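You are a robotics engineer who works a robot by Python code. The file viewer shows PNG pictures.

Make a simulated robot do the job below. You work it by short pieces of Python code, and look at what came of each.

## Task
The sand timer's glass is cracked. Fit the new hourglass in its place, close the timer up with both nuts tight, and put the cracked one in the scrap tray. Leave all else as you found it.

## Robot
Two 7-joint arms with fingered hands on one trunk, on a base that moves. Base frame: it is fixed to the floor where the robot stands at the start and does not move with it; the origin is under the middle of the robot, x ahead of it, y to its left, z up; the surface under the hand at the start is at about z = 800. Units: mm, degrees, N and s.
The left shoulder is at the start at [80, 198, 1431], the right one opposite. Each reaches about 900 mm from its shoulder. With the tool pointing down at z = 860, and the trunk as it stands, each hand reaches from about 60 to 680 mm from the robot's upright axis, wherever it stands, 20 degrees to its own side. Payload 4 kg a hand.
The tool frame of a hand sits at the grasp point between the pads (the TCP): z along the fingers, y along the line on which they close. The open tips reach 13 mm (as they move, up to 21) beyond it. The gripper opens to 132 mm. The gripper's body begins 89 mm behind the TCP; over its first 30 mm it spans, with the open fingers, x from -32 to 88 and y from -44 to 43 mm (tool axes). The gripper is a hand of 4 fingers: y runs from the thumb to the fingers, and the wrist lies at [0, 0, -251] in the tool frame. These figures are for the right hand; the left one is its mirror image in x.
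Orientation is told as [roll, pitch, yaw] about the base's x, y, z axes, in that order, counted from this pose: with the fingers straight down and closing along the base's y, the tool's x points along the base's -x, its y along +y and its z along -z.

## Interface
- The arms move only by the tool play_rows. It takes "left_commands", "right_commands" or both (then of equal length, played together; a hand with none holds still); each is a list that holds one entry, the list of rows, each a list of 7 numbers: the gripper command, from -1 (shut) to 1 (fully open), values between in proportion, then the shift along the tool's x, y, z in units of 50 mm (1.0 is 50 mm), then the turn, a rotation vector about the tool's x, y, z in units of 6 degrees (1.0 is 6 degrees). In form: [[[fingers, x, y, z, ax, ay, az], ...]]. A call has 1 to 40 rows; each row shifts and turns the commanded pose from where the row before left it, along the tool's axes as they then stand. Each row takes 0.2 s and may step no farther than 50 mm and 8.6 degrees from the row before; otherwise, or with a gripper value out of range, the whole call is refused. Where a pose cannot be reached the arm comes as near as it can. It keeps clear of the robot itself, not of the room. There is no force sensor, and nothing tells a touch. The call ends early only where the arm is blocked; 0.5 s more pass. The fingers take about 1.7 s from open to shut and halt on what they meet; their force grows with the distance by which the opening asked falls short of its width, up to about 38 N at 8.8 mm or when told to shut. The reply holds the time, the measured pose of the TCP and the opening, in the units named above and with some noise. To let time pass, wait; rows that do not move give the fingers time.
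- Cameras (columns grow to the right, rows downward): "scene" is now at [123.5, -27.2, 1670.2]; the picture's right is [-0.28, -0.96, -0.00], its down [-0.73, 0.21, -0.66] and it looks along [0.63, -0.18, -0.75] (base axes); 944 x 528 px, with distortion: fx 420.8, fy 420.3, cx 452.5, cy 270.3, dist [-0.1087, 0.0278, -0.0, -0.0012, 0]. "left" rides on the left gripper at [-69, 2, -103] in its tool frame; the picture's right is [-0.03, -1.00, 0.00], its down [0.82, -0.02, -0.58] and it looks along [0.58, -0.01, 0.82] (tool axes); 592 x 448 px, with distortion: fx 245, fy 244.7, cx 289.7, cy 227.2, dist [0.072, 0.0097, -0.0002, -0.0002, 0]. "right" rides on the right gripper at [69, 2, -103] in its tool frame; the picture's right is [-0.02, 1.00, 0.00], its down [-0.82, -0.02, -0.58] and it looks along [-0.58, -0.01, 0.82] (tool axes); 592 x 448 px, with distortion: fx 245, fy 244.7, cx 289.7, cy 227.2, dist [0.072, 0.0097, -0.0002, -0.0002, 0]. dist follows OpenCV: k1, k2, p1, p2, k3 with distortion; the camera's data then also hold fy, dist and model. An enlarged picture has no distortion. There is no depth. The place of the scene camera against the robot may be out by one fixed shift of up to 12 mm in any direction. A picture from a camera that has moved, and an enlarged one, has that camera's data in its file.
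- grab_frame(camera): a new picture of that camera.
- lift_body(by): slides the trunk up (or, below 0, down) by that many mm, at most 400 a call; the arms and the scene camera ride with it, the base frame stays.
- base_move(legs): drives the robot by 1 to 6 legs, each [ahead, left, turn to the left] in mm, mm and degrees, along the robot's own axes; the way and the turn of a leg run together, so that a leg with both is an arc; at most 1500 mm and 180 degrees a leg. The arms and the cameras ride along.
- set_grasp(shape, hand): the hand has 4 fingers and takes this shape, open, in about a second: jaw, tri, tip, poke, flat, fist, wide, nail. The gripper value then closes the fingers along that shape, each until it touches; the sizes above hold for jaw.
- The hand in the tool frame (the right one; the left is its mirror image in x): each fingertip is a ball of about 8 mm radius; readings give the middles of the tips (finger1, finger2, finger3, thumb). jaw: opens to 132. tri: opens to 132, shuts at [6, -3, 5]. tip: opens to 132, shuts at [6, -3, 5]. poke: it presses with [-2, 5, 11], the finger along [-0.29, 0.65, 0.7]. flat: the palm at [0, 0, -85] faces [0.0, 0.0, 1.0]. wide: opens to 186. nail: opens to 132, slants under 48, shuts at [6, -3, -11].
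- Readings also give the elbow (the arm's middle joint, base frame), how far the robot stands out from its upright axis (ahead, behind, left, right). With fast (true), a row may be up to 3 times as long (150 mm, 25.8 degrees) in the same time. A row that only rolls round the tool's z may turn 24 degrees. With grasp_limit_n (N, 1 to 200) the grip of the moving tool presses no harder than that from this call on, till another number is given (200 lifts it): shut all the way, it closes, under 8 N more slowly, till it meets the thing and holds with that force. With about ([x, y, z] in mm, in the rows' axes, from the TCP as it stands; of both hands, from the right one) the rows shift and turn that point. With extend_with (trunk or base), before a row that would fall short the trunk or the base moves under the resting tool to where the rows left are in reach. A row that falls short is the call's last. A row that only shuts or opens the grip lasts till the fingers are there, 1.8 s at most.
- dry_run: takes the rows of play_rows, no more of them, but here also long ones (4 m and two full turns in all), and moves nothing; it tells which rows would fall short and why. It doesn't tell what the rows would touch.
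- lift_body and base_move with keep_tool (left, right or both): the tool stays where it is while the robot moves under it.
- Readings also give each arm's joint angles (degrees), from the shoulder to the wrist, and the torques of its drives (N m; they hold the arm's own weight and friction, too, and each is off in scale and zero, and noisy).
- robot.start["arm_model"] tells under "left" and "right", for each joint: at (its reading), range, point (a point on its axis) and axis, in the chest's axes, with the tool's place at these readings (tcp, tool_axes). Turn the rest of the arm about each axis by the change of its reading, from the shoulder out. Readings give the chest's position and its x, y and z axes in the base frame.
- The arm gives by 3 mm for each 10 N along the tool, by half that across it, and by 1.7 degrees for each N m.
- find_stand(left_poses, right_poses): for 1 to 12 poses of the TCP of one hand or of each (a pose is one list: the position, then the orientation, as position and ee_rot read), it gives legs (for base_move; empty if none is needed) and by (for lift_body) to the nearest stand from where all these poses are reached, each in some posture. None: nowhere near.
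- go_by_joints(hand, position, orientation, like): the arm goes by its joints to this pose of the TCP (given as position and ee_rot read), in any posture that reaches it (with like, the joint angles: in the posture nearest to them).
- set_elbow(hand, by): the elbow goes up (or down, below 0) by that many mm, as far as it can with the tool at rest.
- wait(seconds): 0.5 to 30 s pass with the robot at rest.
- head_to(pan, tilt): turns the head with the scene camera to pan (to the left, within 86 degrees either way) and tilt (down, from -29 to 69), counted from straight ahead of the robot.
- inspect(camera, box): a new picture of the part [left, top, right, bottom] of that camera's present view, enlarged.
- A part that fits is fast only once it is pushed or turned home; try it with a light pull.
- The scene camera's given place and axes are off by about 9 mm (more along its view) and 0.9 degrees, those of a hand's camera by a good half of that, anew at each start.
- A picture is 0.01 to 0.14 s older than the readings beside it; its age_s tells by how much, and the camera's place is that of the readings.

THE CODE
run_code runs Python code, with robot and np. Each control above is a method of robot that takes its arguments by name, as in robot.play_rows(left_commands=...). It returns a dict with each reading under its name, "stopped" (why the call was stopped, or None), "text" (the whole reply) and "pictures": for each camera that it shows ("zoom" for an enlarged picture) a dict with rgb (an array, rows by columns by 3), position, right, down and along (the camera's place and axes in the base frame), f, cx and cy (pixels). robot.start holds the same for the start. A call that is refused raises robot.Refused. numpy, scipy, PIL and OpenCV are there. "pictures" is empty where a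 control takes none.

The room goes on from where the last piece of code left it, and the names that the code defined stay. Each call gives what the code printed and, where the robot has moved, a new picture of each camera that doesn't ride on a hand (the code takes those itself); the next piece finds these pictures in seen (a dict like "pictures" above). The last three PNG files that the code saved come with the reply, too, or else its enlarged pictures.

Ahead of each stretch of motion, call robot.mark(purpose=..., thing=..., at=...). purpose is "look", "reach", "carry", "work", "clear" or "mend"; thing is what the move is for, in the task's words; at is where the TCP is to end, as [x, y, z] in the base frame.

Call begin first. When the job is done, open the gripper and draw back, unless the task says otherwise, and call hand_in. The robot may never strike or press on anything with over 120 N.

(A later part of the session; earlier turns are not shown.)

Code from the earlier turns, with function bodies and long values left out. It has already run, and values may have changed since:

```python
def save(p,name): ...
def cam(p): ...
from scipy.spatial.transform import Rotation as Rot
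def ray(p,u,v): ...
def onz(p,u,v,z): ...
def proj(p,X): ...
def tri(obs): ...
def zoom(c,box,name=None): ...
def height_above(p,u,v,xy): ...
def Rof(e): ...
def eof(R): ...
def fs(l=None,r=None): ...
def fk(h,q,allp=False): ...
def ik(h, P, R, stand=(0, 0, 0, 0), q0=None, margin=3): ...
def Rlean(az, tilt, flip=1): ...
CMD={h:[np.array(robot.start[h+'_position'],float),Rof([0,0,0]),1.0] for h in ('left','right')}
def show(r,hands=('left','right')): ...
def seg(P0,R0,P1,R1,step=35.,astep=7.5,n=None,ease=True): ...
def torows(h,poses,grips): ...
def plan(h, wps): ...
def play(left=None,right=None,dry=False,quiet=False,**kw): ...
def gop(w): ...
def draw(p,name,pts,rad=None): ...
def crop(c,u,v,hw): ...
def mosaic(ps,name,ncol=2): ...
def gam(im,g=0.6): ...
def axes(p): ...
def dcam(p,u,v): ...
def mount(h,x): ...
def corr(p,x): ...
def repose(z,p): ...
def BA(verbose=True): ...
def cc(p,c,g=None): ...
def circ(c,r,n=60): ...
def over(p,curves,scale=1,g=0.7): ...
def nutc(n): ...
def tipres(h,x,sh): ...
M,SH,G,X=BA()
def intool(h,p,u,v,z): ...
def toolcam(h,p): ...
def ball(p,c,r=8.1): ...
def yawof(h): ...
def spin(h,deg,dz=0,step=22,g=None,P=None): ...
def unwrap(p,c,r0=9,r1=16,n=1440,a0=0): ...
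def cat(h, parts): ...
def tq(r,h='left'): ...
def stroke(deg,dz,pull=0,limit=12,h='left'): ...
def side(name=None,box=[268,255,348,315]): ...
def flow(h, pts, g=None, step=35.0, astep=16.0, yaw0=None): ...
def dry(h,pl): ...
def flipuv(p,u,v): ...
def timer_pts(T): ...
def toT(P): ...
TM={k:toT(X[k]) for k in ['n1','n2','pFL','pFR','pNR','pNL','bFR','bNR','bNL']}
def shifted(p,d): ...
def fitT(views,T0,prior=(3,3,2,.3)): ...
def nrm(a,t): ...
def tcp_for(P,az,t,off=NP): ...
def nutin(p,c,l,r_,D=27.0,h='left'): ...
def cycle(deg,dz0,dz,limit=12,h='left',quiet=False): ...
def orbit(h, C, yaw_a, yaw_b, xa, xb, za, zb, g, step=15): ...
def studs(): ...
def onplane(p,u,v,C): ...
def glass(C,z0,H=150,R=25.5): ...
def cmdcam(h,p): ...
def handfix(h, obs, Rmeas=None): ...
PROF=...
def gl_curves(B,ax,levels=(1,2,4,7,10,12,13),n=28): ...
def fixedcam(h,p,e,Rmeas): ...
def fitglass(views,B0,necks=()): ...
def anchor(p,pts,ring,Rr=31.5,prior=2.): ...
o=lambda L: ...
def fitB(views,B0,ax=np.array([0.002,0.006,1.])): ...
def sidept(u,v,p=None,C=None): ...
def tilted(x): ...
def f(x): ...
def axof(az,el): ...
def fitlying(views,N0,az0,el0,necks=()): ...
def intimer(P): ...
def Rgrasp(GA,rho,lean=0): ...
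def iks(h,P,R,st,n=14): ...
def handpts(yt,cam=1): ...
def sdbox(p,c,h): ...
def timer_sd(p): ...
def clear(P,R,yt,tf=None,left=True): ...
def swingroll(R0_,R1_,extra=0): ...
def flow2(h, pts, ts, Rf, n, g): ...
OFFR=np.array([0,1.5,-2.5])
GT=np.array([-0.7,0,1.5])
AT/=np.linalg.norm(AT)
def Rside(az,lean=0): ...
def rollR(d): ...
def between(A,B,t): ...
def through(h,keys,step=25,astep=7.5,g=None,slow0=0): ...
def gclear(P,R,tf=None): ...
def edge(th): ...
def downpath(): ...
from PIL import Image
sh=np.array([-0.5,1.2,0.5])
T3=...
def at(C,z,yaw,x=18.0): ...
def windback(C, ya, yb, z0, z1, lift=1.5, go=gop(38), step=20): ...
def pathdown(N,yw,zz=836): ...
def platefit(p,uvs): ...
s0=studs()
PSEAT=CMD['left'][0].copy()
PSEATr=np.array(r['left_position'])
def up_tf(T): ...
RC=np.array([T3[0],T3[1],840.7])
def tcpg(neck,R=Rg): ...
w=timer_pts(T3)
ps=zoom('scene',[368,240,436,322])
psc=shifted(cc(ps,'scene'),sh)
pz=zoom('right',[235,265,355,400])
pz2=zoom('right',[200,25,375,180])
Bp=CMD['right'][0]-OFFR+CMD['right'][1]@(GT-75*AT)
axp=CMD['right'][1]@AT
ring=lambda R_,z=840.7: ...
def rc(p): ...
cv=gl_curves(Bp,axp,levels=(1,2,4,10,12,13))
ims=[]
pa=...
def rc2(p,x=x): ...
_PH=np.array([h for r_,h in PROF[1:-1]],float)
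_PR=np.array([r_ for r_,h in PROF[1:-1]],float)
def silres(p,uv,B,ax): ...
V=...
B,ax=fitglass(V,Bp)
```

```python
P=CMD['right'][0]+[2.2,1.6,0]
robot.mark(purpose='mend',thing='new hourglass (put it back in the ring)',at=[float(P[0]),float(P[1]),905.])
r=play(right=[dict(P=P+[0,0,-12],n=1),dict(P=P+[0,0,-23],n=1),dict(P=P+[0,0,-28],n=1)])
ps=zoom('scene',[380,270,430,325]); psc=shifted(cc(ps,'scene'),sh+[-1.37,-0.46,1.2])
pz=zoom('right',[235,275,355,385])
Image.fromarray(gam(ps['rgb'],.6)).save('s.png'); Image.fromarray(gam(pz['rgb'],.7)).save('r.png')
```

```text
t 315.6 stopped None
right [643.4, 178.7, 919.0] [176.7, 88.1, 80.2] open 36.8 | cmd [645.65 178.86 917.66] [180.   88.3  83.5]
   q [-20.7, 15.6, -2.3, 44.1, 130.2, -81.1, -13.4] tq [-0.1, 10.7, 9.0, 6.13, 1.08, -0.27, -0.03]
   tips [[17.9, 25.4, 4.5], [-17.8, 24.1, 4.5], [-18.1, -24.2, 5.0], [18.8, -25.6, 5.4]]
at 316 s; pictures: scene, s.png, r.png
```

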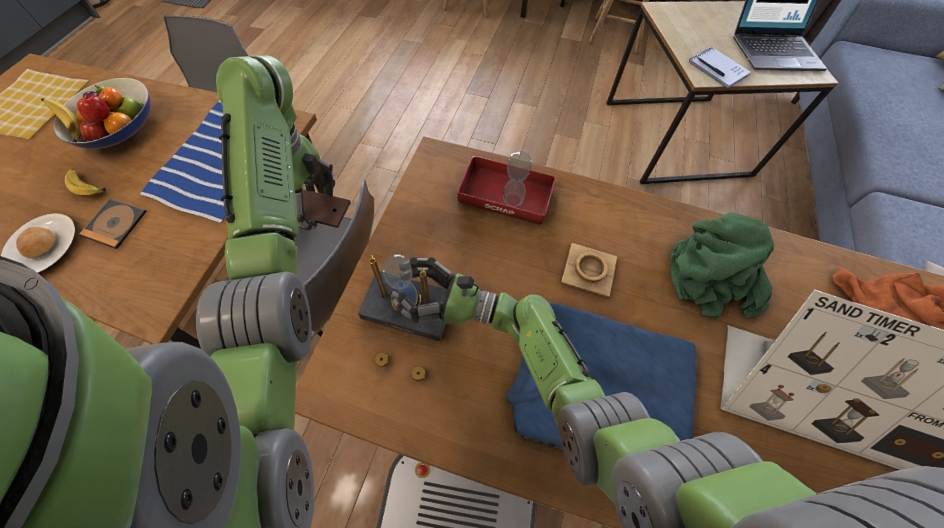

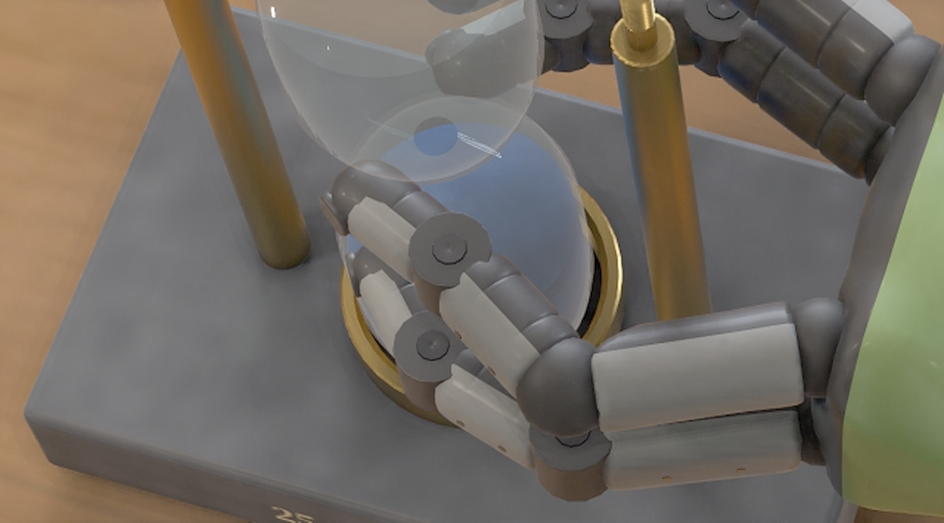

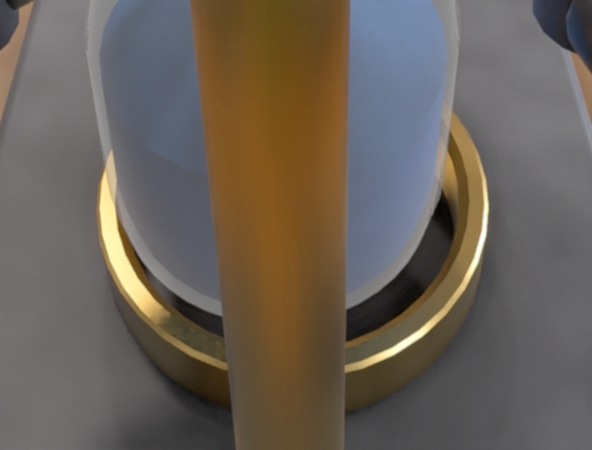

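```python
pa=anchor(psc,[(w(TM['f1']),(284,247)),(w(TM['bNL']),(24,411))],[(341,290),(350,335),(624,280),(615,230),(590,193),(612,325)],prior=1.5)
pb=anchor(rc(pz),[],[(98,215),(490,212),(112,282),(150,333),(205,365),(380,365),(440,325),(478,265),(470,135)],prior=2.5)
Bp=np.array([641.5,178.8,843.])
V=[(pa,[(596,265),(590,225),(585,305),(565,160),(340,235),(350,290),(368,330)]),(pb,[(88,50),(459,40),(105,150),(448,150),(120,225),(432,225),(160,282),(395,278),(215,312),(352,307)])]
B=fitB(V,Bp,ax=np.array([-0.005,-0.005,1])); print(B,'offset',RC[:2]-B[:2])
```

```text
shift [-0.26 -0.44  0.81] [ 1.3 -0.7 -0.8  0.2 -1.  -1.  -0.2 -0.2 -0.4 -0.9]
shift [-3.38 -2.47 -1.19] [-0.7  0.2  0.3  0.6 -0.3 -0.1  0.  -0.5  0.3]
[ 0.4  0.6 -0.9 -0.1 -0.   0.8  0.1  0.2  0.7  0.1  0.2  0.2 -0.3  0.2
  0.   0.1  0.3]
[641.64 179.   842.62] offset [ 1.98 -0.23]
at 316 s; pictures: none, as the robot has not moved
```

```python
P=CMD['right'][0]+[2.4,-0.2,0]
r=play(right=[dict(P=P,n=1),dict(P=P+[0,0,-3],n=1),dict(P=P+[0,0,-7],n=1),dict(P=P+[0,0,-10.5],n=1),dict(P=P+[0,0,-12.5],n=1)])
ps=zoom('scene',[380,270,430,325]); psc=shifted(cc(ps,'scene'),sh+[-1.37,-0.46,1.2])
pz=zoom('right',[235,275,355,385]); pf=robot.grab_frame(camera='right')['pictures']['right']
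Image.fromarray(gam(ps['rgb'],.6)).save('s.png'); mosaic([gam(pz['rgb'],.7),pf['rgb']],'m.png')
```

```text
t 317.1 stopped None
right [647.4, 177.4, 909.7] [173.3, 87.9, 76.8] open 36.8 | cmd [648.05 178.66 905.16] [180.   88.3  83.5]
   q [-20.5, 21.5, -5.6, 36.2, 133.1, -83.6, -17.9] tq [0.51, 8.48, 6.05, 3.08, -0.32, 0.41, -0.08]
   tips [[17.9, 25.4, 4.5], [-17.8, 24.1, 4.5], [-18.1, -24.2, 5.0], [18.8, -25.6, 5.4]]
at 317 s; pictures: scene, s.png, m.png
```

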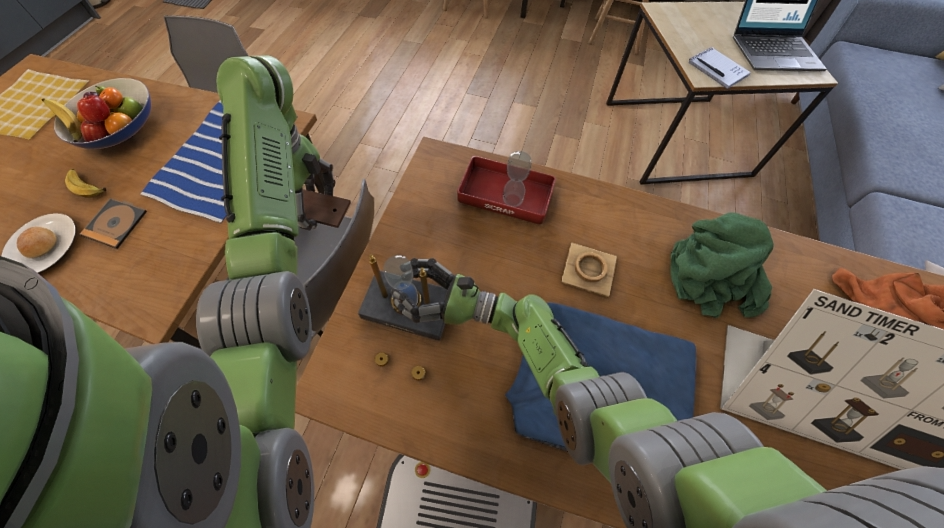

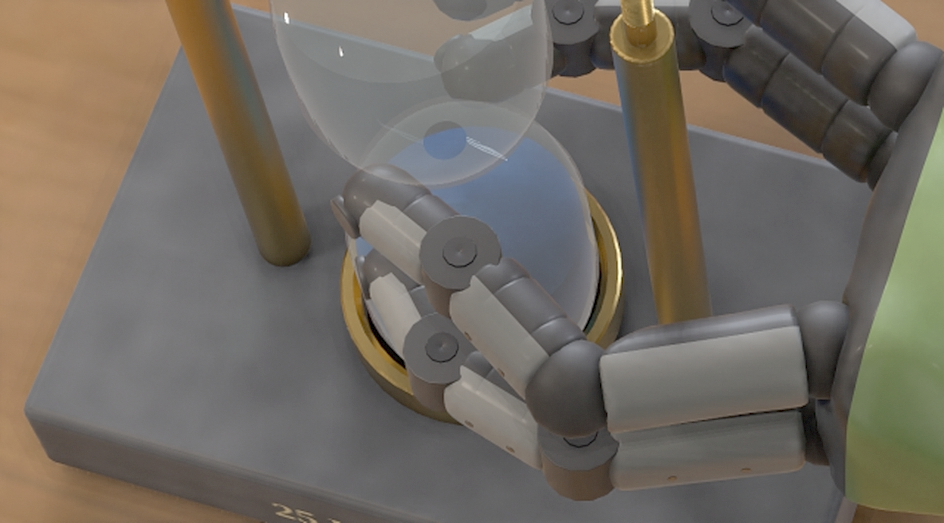

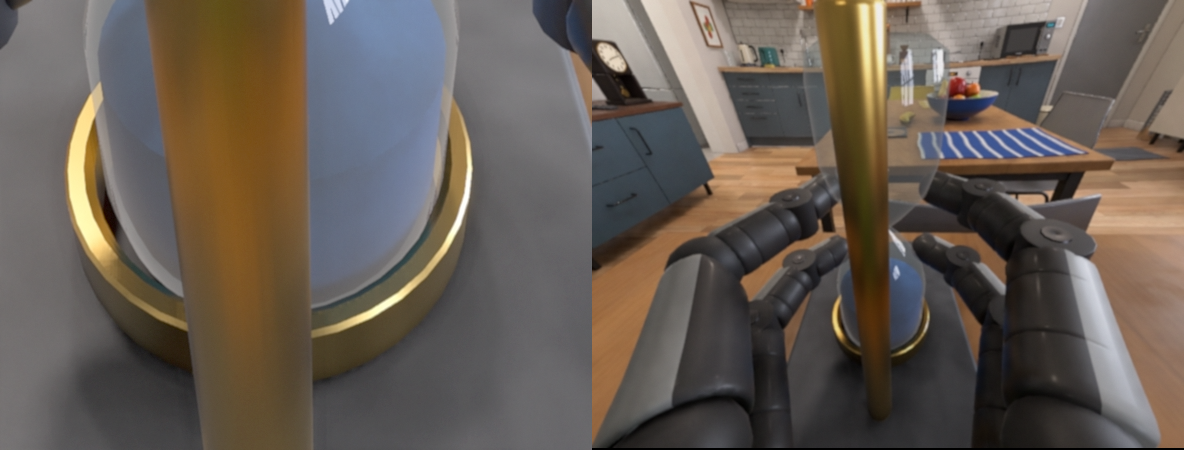

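```python
ps2=zoom('scene',[368,245,436,322]); psc2=shifted(cc(ps2,'scene'),sh+[-1.37,-0.46,1.2])
pb=anchor(rc(pz),[],[(65,175),(473,165),(80,240),(120,295),(175,330),(345,335),(410,295),(455,235),(455,100),(92,92)],prior=2.5)
B=fitB([(pb,[(86,50),(458,40),(101,150),(448,150),(118,225),(432,225),(160,282),(395,275),(182,297),(320,309)])],np.array([644,178,832.]),ax=np.array([0.0,-0.01,1])); print(B)
Image.fromarray(gam(ps2['rgb'],.6)).save('s.png')
pz2=zoom('right',[200,15,375,170]); save(pz2,'r.png')
```

```text
shift [-2.26 -2.12  0.92] [-0.1  0.1 -0.7 -0.2  0.2  0.8 -0.1 -0.9 -0.   0.2]
[-0.2  0.2 -0.   0.  -0.  -0.1  0.3  0.1  0.3 -0.5]
[644.7  177.58 835.95]
at 317 s; pictures: s.png, r.png
```

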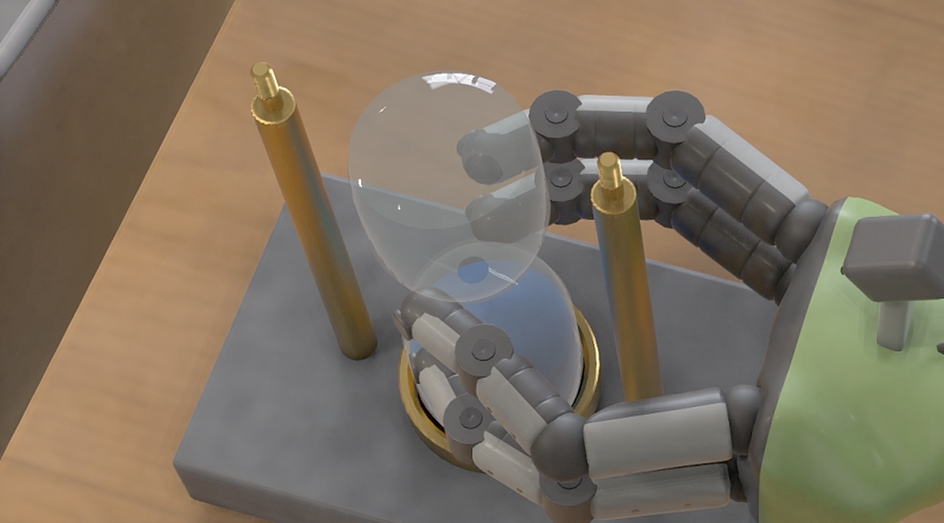

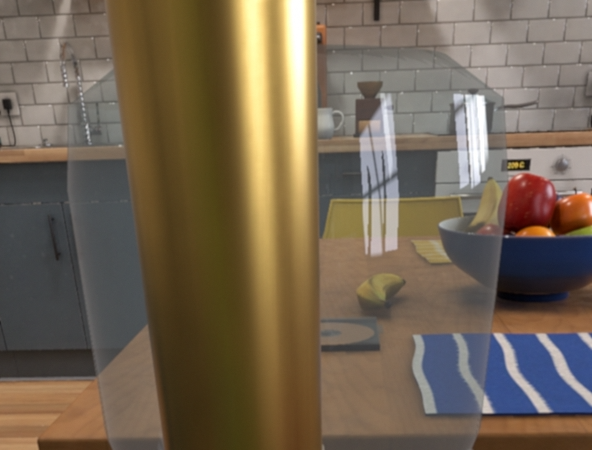

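```python
P=CMD['right'][0].copy(); w=timer_pts(T3)
post2=w(TM['t2'])[:2]
Rh=Rside(83.5,-1.7)
Ph=np.r_[post2,930.]-Rh@np.array([0,0,4.0])+[2.0,1.5,-1.5]
print(P,Ph)
robot.mark(purpose='clear',thing='new hourglass',at=[float(x) for x in Ph])
r=play(right=[dict(P=P+[-0.8,0,2.5],n=1),dict(g=gop(72),n=1)],quiet=True)
pz=zoom('right',[235,275,355,385]); show(r,['right'])
robot.mark(purpose='reach',thing='sand timer (steady it by its right post)',at=[float(x) for x in Ph])
pl=through('right',[((P+Ph)/2+[0,0,-5],Rh),(Ph,Rh)],step=18)
r=play(right=pl)
pf=robot.grab_frame(camera='right')['pictures']['right']; ps=zoom('scene',[368,245,446,330])
mosaic([gam(pz['rgb'],.7),pf['rgb']],'m.png'); Image.fromarray(gam(ps['rgb'],.6)).save('s.png')
```

```text
[648.05 178.66 905.16] [639.72 128.71 928.38]
t 318.8 stopped None
right [646.0, 178.2, 908.6] [177.5, 88.2, 81.1] open 70.5 | cmd [647.25 178.66 907.66] [180.   88.3  83.5]
   q [-20.6, 20.3, -5.1, 37.6, 132.4, -82.9, -17.3] tq [-0.09, 11.49, 7.68, 4.94, 0.81, -0.36, -0.07]
   tips [[18.2, 43.1, 5.5], [-17.7, 44.3, 5.0], [-18.1, -43.4, 4.6], [19.4, -42.7, 5.0]]
t 320.2 stopped None
right [636.6, 128.8, 928.0] [177.0, 88.3, 80.5] open 70.9 | cmd [639.72 128.71 928.38] [180.   88.3  83.5]
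   q [-13.1, 7.7, 1.0, 53.1, 126.7, -87.7, -4.6] tq [-0.12, 9.29, 7.53, 5.39, 0.99, -0.22, -0.1]
   tips [[18.9, 43.7, 6.9], [-17.7, 44.3, 5.0], [-18.1, -43.4, 4.6], [19.1, -44.0, 5.7]]
at 320 s; pictures: scene, m.png, s.png
```

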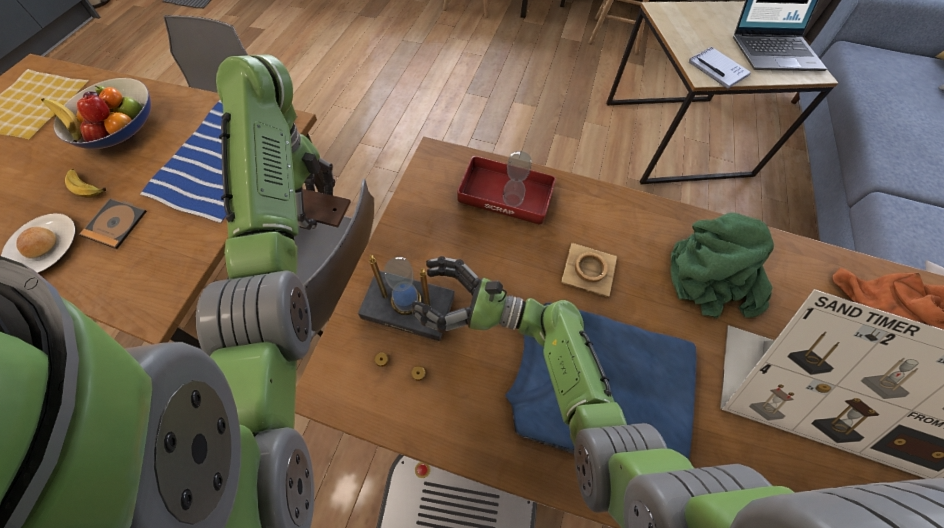

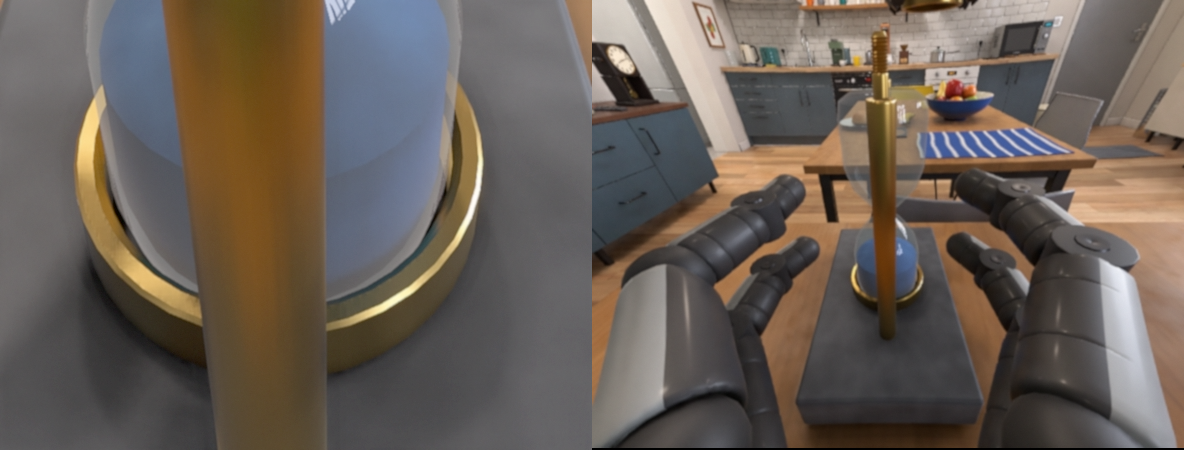

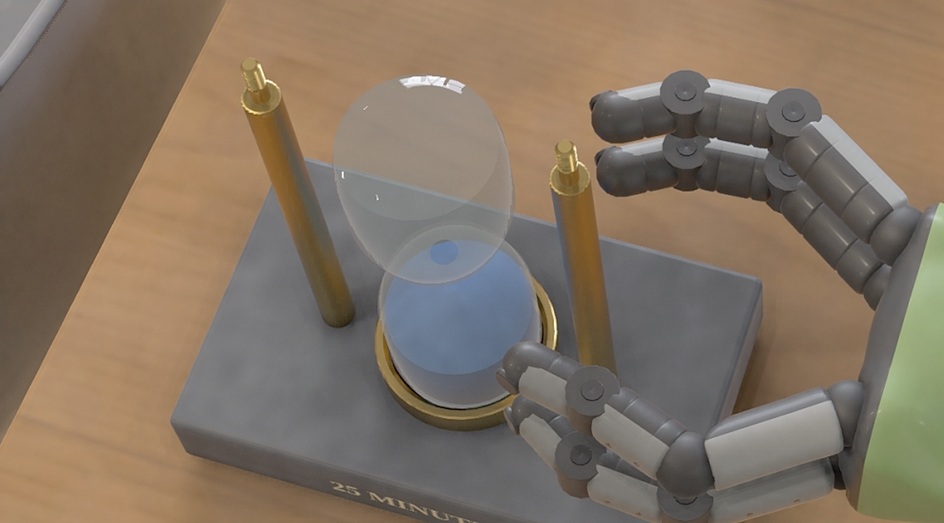

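```python
g1=zoom('right',[232,75,348,215]); g2=zoom('right',[232,190,348,330]); g3=zoom('scene',[378,252,428,318]); g4=zoom('right',[250,20,330,120])
mosaic([gam(g1['rgb'],.8),gam(g2['rgb'],.8),gam(g4['rgb'],.8)],'m.png'); Image.fromarray(gam(g3['rgb'],.7)).save('s.png')
for p in (g1,g2,g4):
    q=rc(p); print([np.round(proj(q,np.r_[post2,z]),1) for z in (1001.7,982.7,948,912,830)])
```

```text
[array([252.6, -84.3]), array([262.1, 110.2]), array([274.9, 375. ]), array([284.4, 571. ]), array([298.3, 857.3])]
[array([ 253.5, -442.7]), array([ 262.7, -252.2]), array([275.3,   7.2]), array([284.6, 199.2]), array([298.2, 479.6])]
[array([231.7, 116.4]), array([245.7, 405. ]), array([264.7, 798. ]), array([ 278.8, 1088.9]), array([ 299.4, 1513.8])]
at 320 s; pictures: m.png, s.png
```

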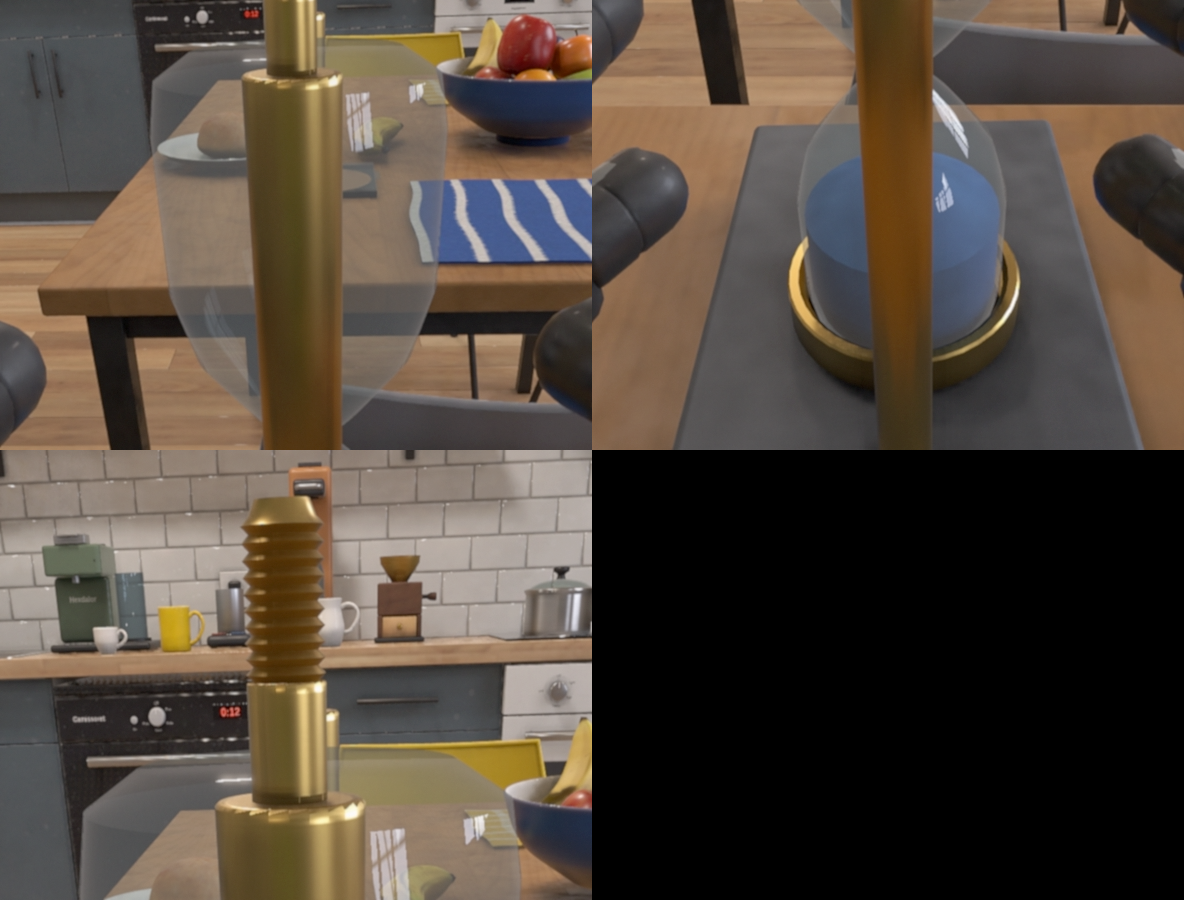

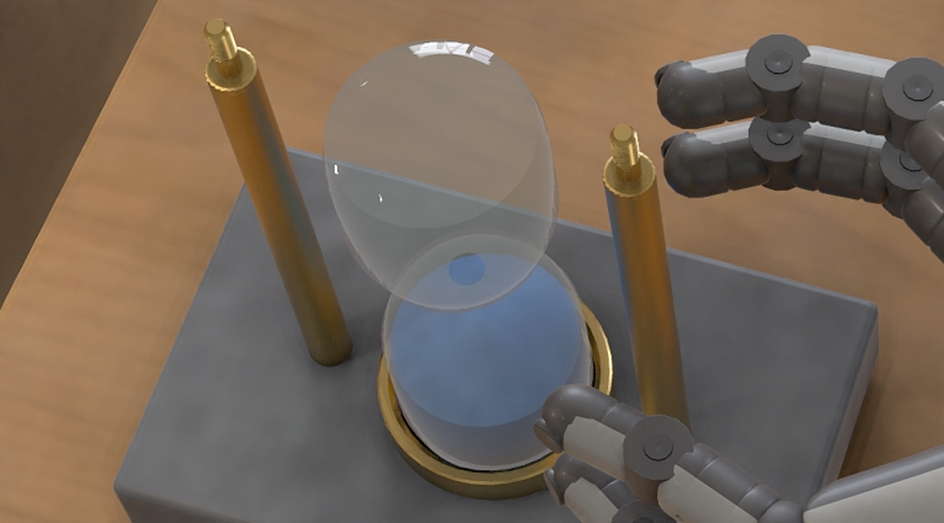

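```python
x=handfix('right',[(g4,w(TM['t2']),282,47),(g4,np.r_[post2,982.7],291,353),(g2,w(TM['bNL']),163,123),(g2,w(TM['bFL']),455,121),(pf,w(TM['bNR']),207,402),(pf,w(TM['bFR']),391,401)])
Pt=CMD['right'][0]+x[:3]; Rt_=Rot.from_rotvec(np.radians(x[3:])).as_matrix()@CMD['right'][1]
print('post in tool',Rt_.T@(np.r_[post2,Pt[2]+18]-Pt),Rt_.T@(np.r_[post2,Pt[2]-18]-Pt))
# direct: post edges at the height of the upper and lower tips
for p,v,ul,ur in ((g1,375,259,342),(g2,200,275,341)):
    a=intool('right',p,ul,v,5); b=intool('right',p,ur,v,5); print(a,b,(a+b)/2,np.linalg.norm(a-b))
```

```text
true-cmd [-3.91 -2.74 -1.17 -0.55  0.06  0.07] sd [0.15 0.42 0.07] res [ 0.3  2.3 -0.1 -2.9  0.8  2.2 -0.5 -2.4 -3.5  1.3  1.2  1.3]
post in tool [17.89  1.77  5.8 ] [-18.11   1.77   5.08]
[16.7  -4.31  5.  ] [16.35  7.64  5.  ] [16.52  1.67  5.  ] 11.962836192900172
[-20.67  -3.75   5.  ] [-20.99   7.74   5.  ] [-20.83   1.99   5.  ] 11.495030109822478
at 320 s; pictures: none, as the robot has not moved
```

```python
Pr=CMD['right'][0]+CMD['right'][1]@np.array([0,2.1,0.5])
plL=flow('left',[(680,255,1048,83.1),(PSEAT[0]+1,PSEAT[1]+3,PSEAT[2]+44,83.1),(PSEAT[0],PSEAT[1],PSEAT[2]+29,83.1)],step=30)
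n=len(plL[0])
plR=([(Pr,CMD['right'][1])]*n,list(np.linspace(gop(55),gop(18),5))+[gop(18)]*(n-5))
rr=play(left=(list(plL[0]),list(plL[1])),right=(list(plR[0]),list(plR[1])),dry=True)
if 'every row is in reach' in rr['text']:
    robot.mark(purpose='carry',thing='top plate',at=[float(a) for a in PSEAT])
    r=play(left=plL,right=plR)
    s1=studs(); pf=robot.grab_frame(camera='right')['pictures']['right']; g4=zoom('right',[215,0,365,113])
    mosaic([gam(a['rgb'],.7) for a in s1]+[pf['rgb'],gam(g4['rgb'],.7)],'m.png')
```

```text
8 rows: every row is in reach
left fingertips at the last pose, as now bent (base frame): [[613.0, 200.0, 1017.0], [609.0, 165.0, 1017.0], [676.0, 157.0, 1017.0], [681.0, 193.0, 1017.0]]
right fingertips at the last pose, as now bent (base frame): [[684.0, 129.0, 948.0], [685.0, 129.0, 912.0], [598.0, 139.0, 911.0], [597.0, 138.0, 948.0]]
t 323.0 stopped None
left [646.5, 181.1, 1019.4] [0.1, -0.2, 83.3] open 52.2 | cmd [ 645.78  177.42 1024.5 ] [ 0.   0.  83.1]
   q [-2.8, -30.9, 80.8, 60.5, 123.5, 143.0, -60.2] tq [0.05, 7.41, 12.57, 6.99, 0.03, -0.05, 0.18]
   tips [[-17.6, 34.1, 4.8], [18.2, 33.9, 5.4], [17.7, -33.8, 5.6], [-18.0, -34.3, 4.1]]
right [640.0, 128.6, 927.0] [178.0, 88.1, 81.4] open 16.2 | cmd [641.86 128.97 928.4 ] [180.   88.3  83.5]
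   q [-13.1, 8.6, 0.7, 52.1, 126.9, -87.9, -4.8] tq [-0.09, 8.48, 8.08, 5.94, 0.9, -0.11, -0.05]
   tips [[18.5, 17.1, 5.0], [-17.4, 17.3, 5.0], [-17.2, -17.0, 4.7], [17.6, -17.2, 5.8]]
at 323 s; pictures: scene, m.png
```

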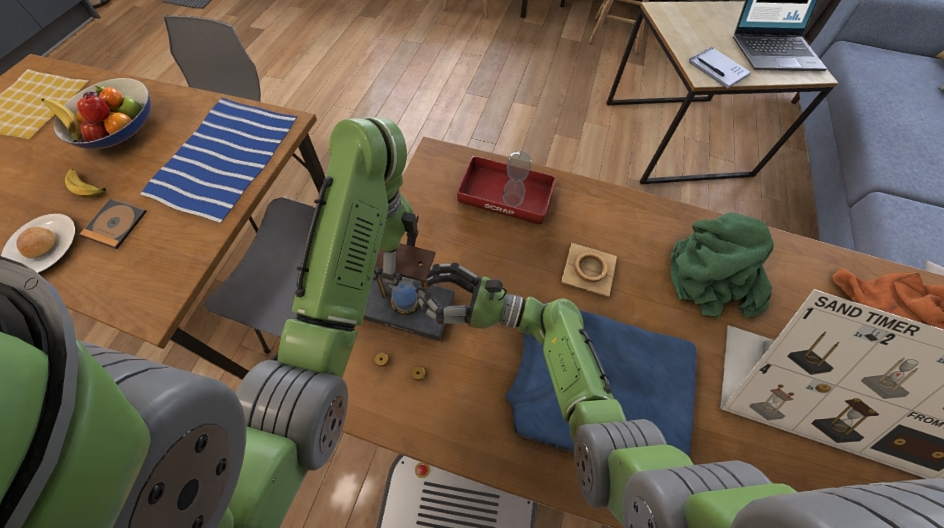

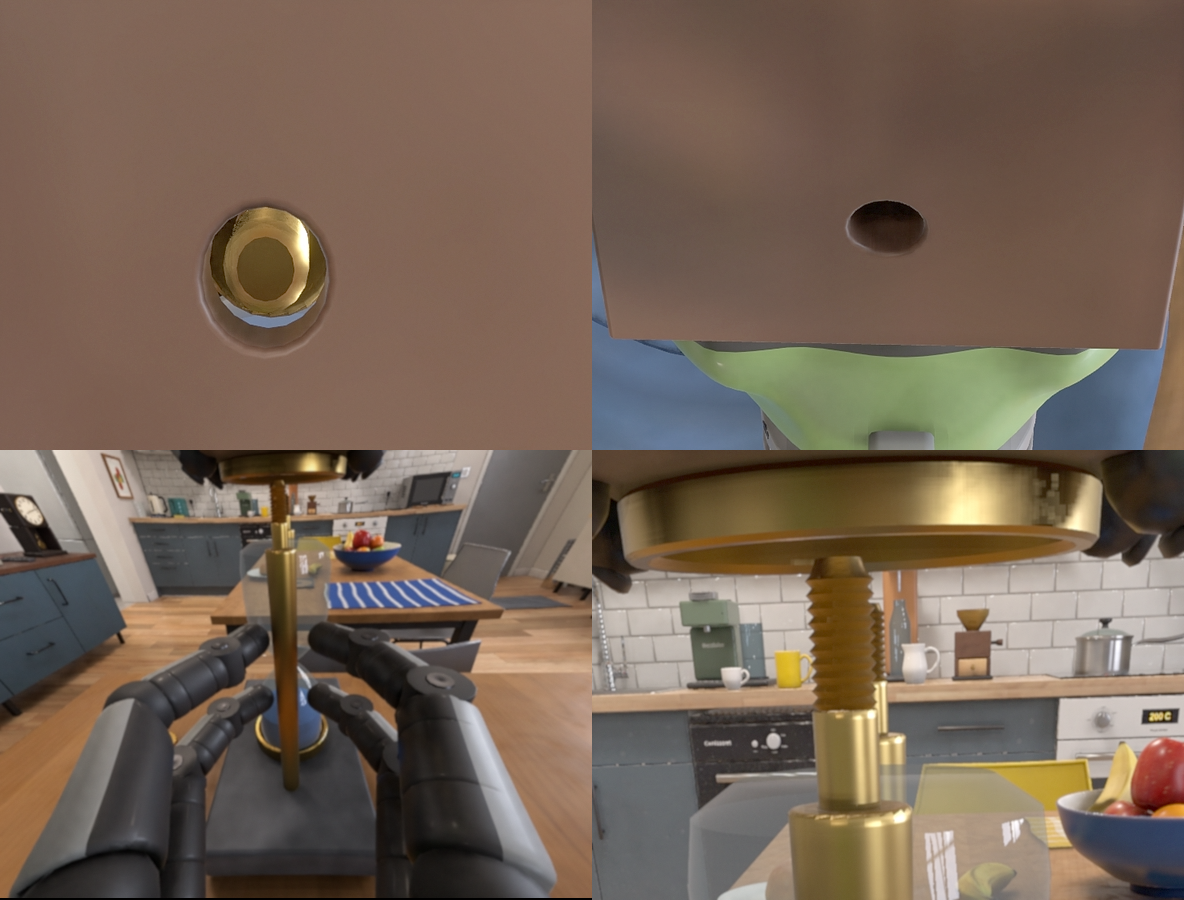

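```python
a,b=s1
print('hole1',intool('left',a,264.5,279,1.3),'stud1 now',intool('left',a,266,269,17.7))
print('seated stud1',intool('left',s0[0],263,301,1.3-11.5),'seated stud2',intool('left',s0[1],288,313,1.3-11.5),'hole2',intool('left',b,294,227,1.3))
# right camera: plate ring against the studs
for nm,uv,z in (('stud2',(248,107),5),('stud1 shoulder',(299,285),101),('ringL',(25,70),53),('ringR',(509,55),53)):
    print(nm,intool('right',g4,*uv,z))
print(PSEATr, r['left_position'])
```

```text
hole1 [-46.83   0.36   1.3 ] stud1 now [-45.22   0.6   17.7 ]
seated stud1 [-47.36   0.19 -10.2 ] seated stud2 [ 48.81   0.26 -10.2 ] hole2 [50.25 -0.01  1.3 ]
stud2 [74.65 -1.3   5.  ]
stud1 shoulder [ 53.6    2.51 101.  ]
ringL [ 81.07 -29.93  53.  ]
ringR [80.67 28.45 53.  ]
[643.9 177.7 991.4] [646.5, 181.1, 1019.4]
at 323 s; pictures: none, as the robot has not moved
```

```python
Pr=CMD['right'][0]+CMD['right'][1]@np.array([0,-1.3,0])
Pl=CMD['left'][0]+CMD['left'][1]@np.array([1.8,0.2,0]); Rl=CMD['left'][1]; Rr=CMD['right'][1]
r=play(left=([(Pl+[0,0,-1],Rl),(Pl+[0,0,-3],Rl),(Pl+[0,0,-5.5],Rl),(Pl+[0,0,-7],Rl),(Pl+[0,0,-7],Rl)],[gop(40)]*5),right=([(Pr,Rr)]*5,[gop(18),gop(18),gop(18),gop(8),-1]),grasp_limit_n=20)
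s1=studs(); pf=robot.grab_frame(camera='right')['pictures']['right']; g4=zoom('right',[215,0,365,113])
mosaic([gam(a['rgb'],.7) for a in s1]+[pf['rgb'],gam(g4['rgb'],.7)],'m.png')
```

```text
t 325.7 stopped None
left [645.2, 177.3, 1014.4] [0.1, -0.2, 83.3] open 52.2 | cmd [ 645.37  175.65 1017.5 ] [ 0.   0.  83.1]
   q [-3.3, -30.8, 79.6, 61.2, 124.1, 142.2, -59.0] tq [-0.34, 7.38, 12.14, 6.55, 0.02, -0.06, 0.18]
   tips [[-17.6, 34.1, 4.8], [18.2, 33.9, 5.4], [17.7, -33.8, 5.6], [-18.0, -34.3, 4.1]]
right [638.4, 129.3, 928.3] [176.5, 88.2, 80.1] open 8.8 | cmd [640.57 129.12 928.4 ] [180.   88.3  83.5]
   q [-13.3, 8.5, 0.8, 52.3, 127.0, -87.7, -5.0] tq [0.94, 8.95, 7.96, 5.92, 1.11, -0.05, 0.0]
   tips [[18.2, 10.6, 4.2], [-18.4, 10.0, 4.1], [-18.1, -11.0, 4.4], [18.6, -9.3, 4.4]]
at 326 s; pictures: scene, m.png
```

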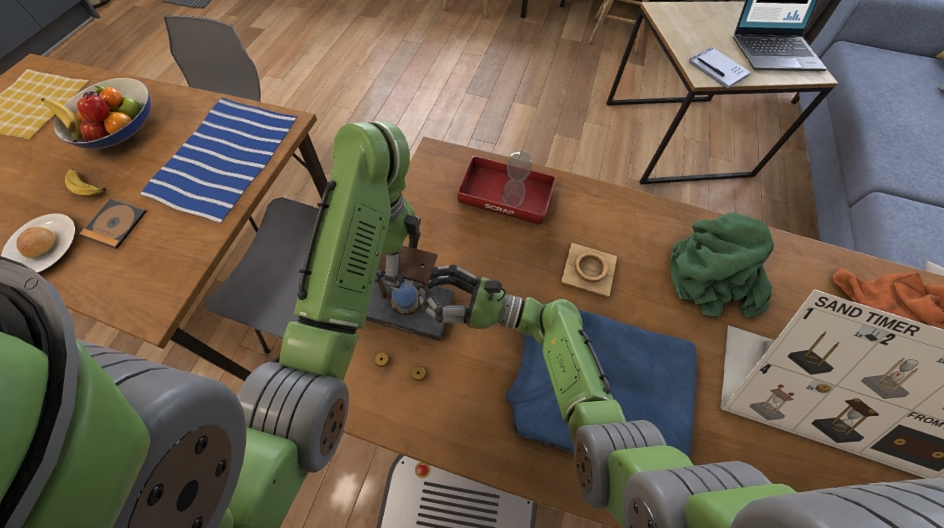

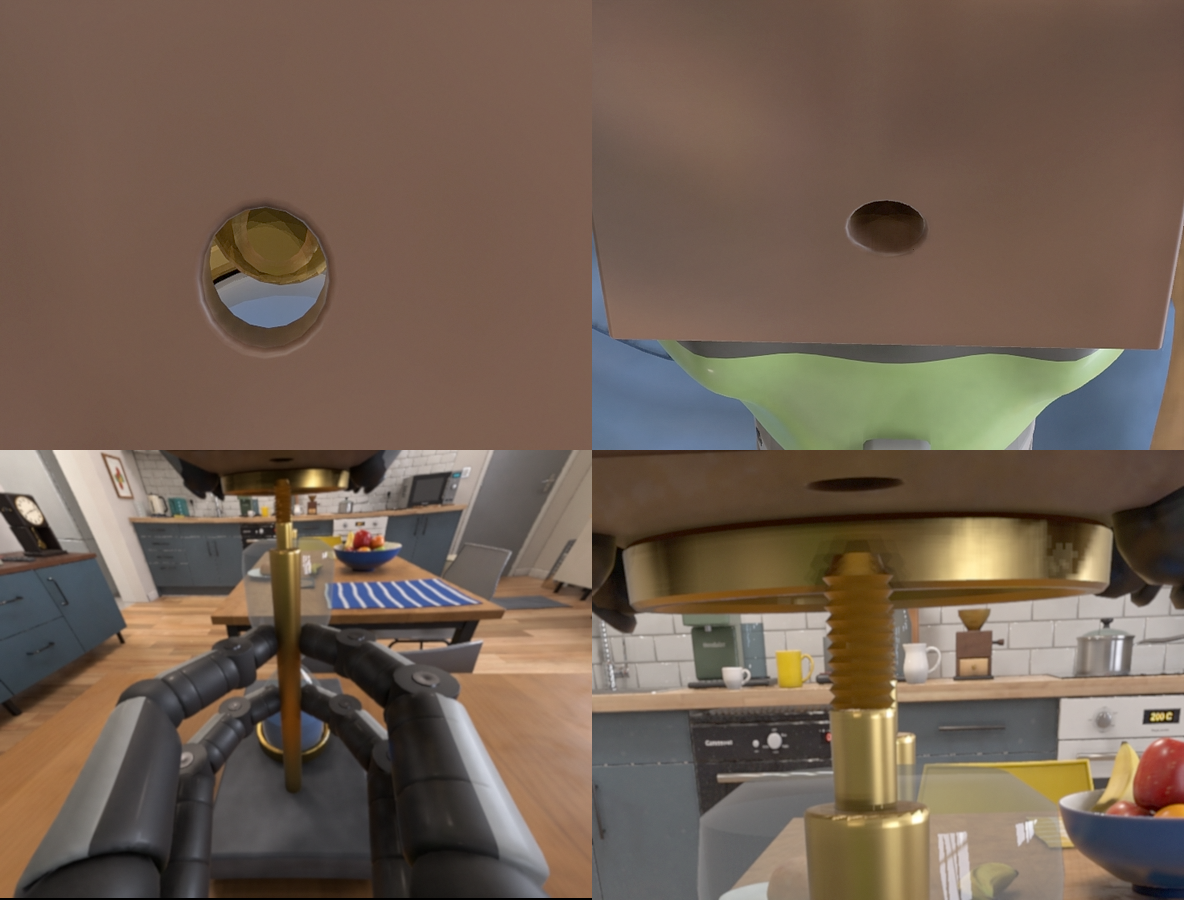

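```python
a,b=s1
st=intool('left',a,272.5,237,14.3); print('stud1 now',st)
d=np.array([(st[0]+47.0)*0.8,(st[1]-0.3)*0.8,0]); print(d)
Pl=CMD['left'][0]+CMD['left'][1]@d
r=play(left=([(Pl+[0,0,-1],Rl),(Pl+[0,0,-3.5],Rl),(Pl+[0,0,-6],Rl),(Pl+[0,0,-8.5],Rl),(Pl+[0,0,-11],Rl)],[gop(40)]*5))
s1=studs(); pf=robot.grab_frame(camera='right')['pictures']['right']; g4=zoom('right',[215,0,365,113])
mosaic([gam(a['rgb'],.7) for a in s1]+[pf['rgb'],gam(g4['rgb'],.7)],'m.png')
```

```text
stud1 now [-47.56   0.12  14.3 ]
[-0.45 -0.14  0.  ]
t 326.9 stopped None
left [645.1, 178.0, 1009.4] [-0.2, -0.1, 83.3] open 52.5 | cmd [ 645.56  176.08 1006.5 ] [ 0.   0.  83.1]
   q [-3.4, -30.3, 78.0, 61.9, 125.2, 140.9, -58.0] tq [-0.05, 3.1, 6.45, 3.0, 0.14, -0.18, 0.19]
   tips [[-17.6, 34.1, 4.8], [18.2, 33.9, 5.4], [17.7, -33.8, 5.6], [-18.0, -34.3, 4.1]]
at 327 s; pictures: scene, m.png
```

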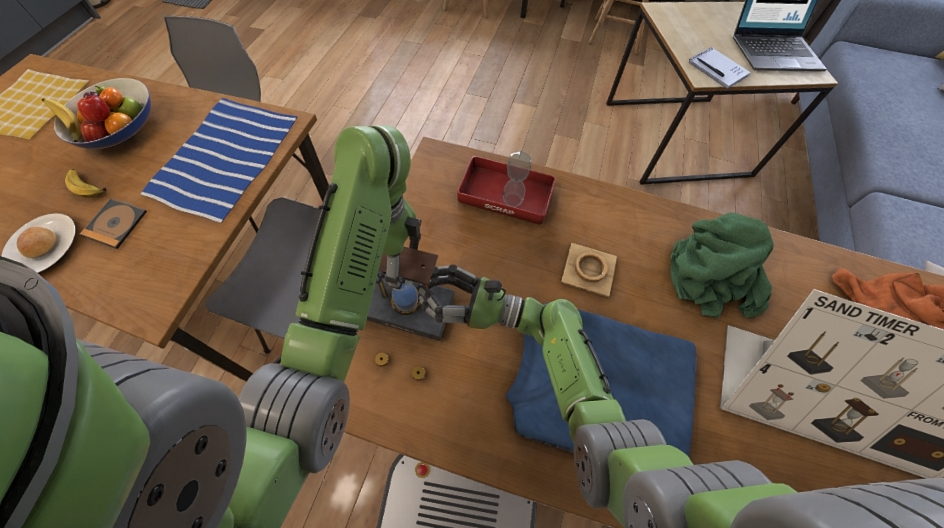

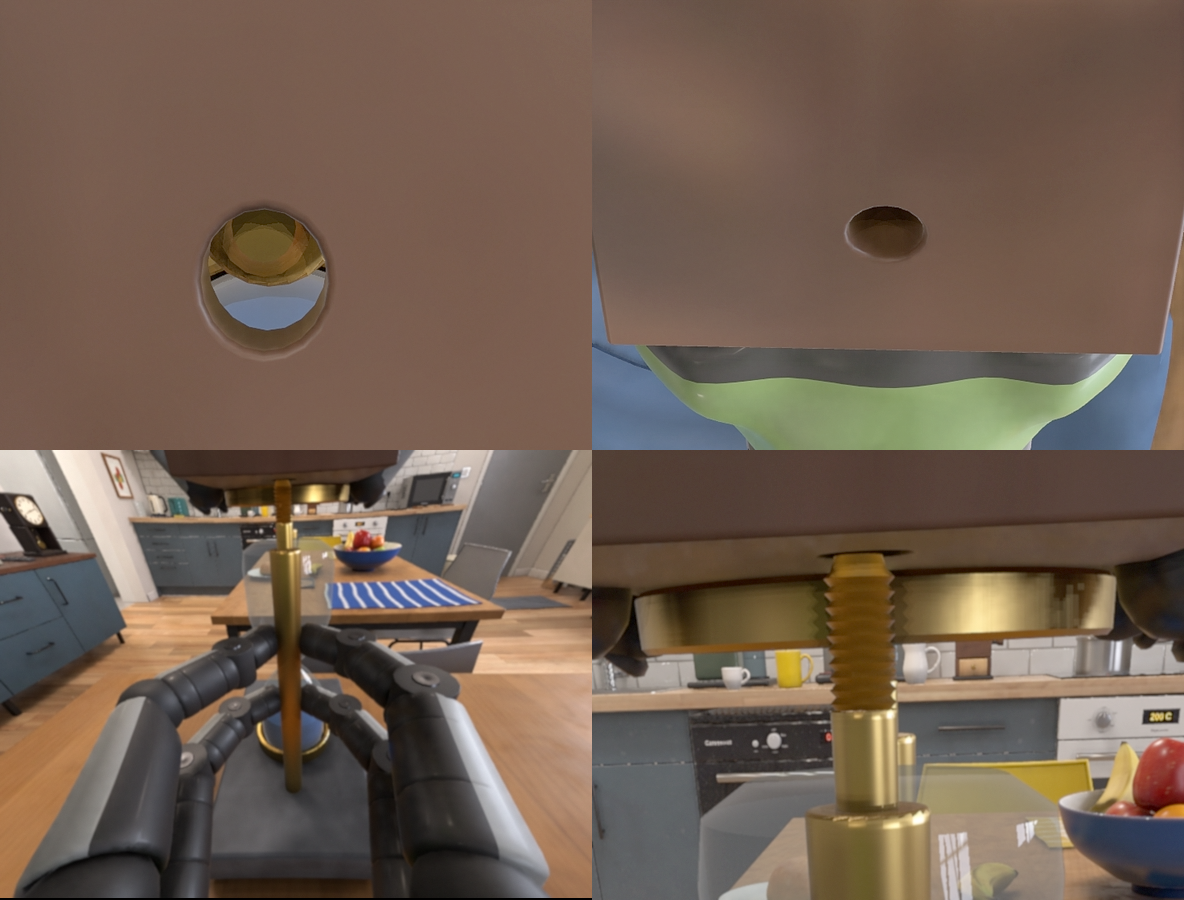

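```python
Pl=CMD['left'][0]+CMD['left'][1]@np.array([-1.5,0.4,0]); Rl=Rlean(82.65,0)
r=play(left=([(CMD['left'][0]+[0,0,5.5],CMD['left'][1]),(Pl+[0,0,6.5],Rl),(Pl+[0,0,5],Rl),(Pl+[0,0,2.5],Rl),(Pl+[0,0,0.5],Rl)],[gop(40)]*5))
s1=studs(); pf=robot.grab_frame(camera='right')['pictures']['right']; g4=zoom('right',[215,0,365,113])
mosaic([gam(s1[0]['rgb'],.7),gam(g4['rgb'],.7)],'m.png')
```

```text
t 328.4 stopped None
left [642.7, 178.9, 1004.0] [0.0, -0.1, 82.6] open 52.3 | cmd [ 645.34  177.62 1007.  ] [ 0.    0.   82.65]
   q [-3.1, -30.5, 77.5, 62.1, 125.6, 140.3, -58.4] tq [0.56, 7.06, 11.74, 6.75, 0.06, -0.14, 0.19]
   tips [[-17.6, 34.1, 4.8], [18.2, 33.9, 5.4], [17.7, -33.8, 5.6], [-18.0, -34.3, 4.1]]
at 328 s; pictures: scene, m.png
```

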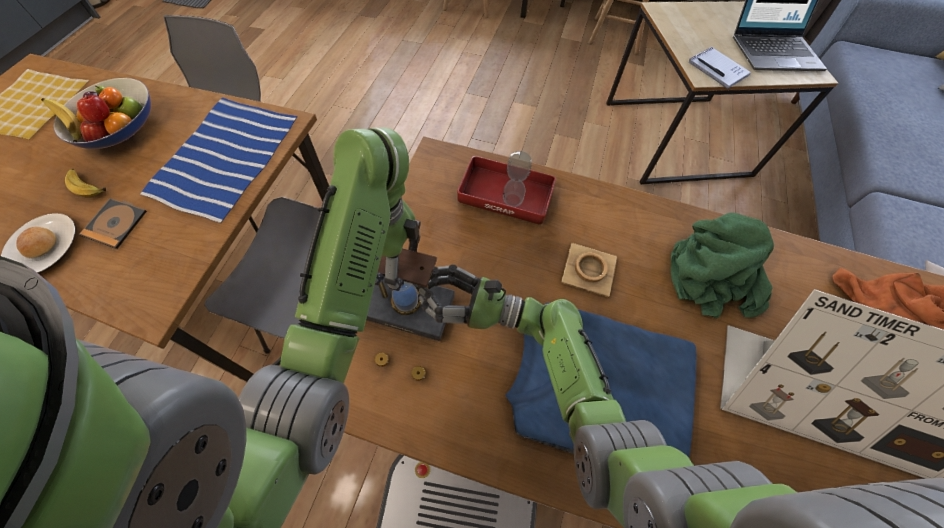

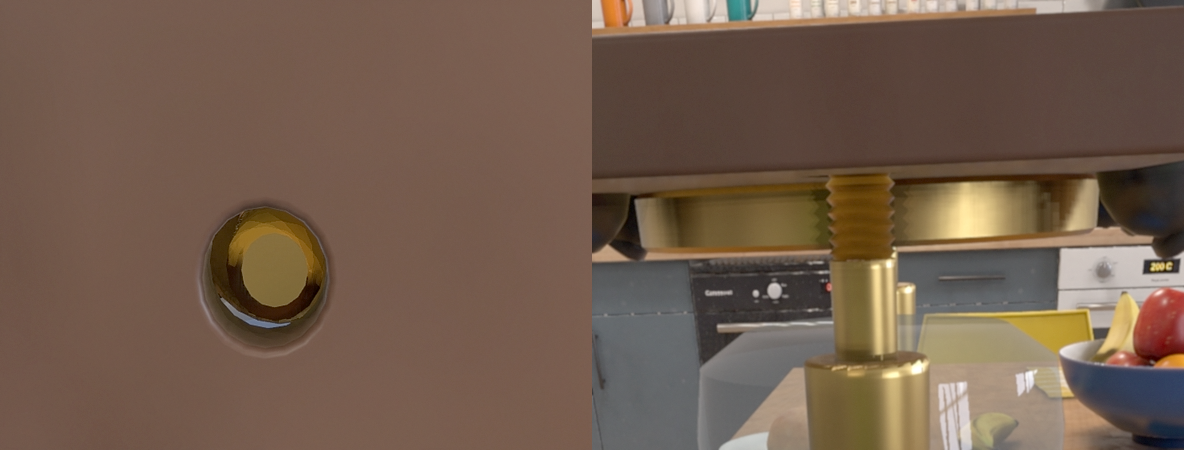

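```python
Pl=CMD['left'][0]+[0.3,0,0]
r=play(left=([(Pl+[0,0,-dz],Rl) for dz in (3,6.5,9.5,11.5,13)],[gop(40)]*5))
s1=studs(); pf=robot.grab_frame(camera='right')['pictures']['right']; g4=zoom('right',[205,10,375,138])
mosaic([gam(a['rgb'],.7) for a in s1]+[pf['rgb'],gam(g4['rgb'],.7)],'m.png')
```

```text
t 329.9 stopped None
left [644.6, 178.9, 990.5] [0.1, -0.1, 82.7] open 52.5 | cmd [645.64 177.62 994.  ] [ 0.    0.   82.65]
   q [-3.1, -29.5, 74.5, 62.8, 127.4, 137.8, -56.5] tq [-0.54, 7.0, 11.81, 6.55, 0.02, -0.06, 0.19]
   tips [[-17.6, 34.1, 4.8], [18.2, 33.9, 5.4], [17.7, -33.8, 5.6], [-18.0, -34.3, 4.1]]
at 330 s; pictures: scene, m.png
```

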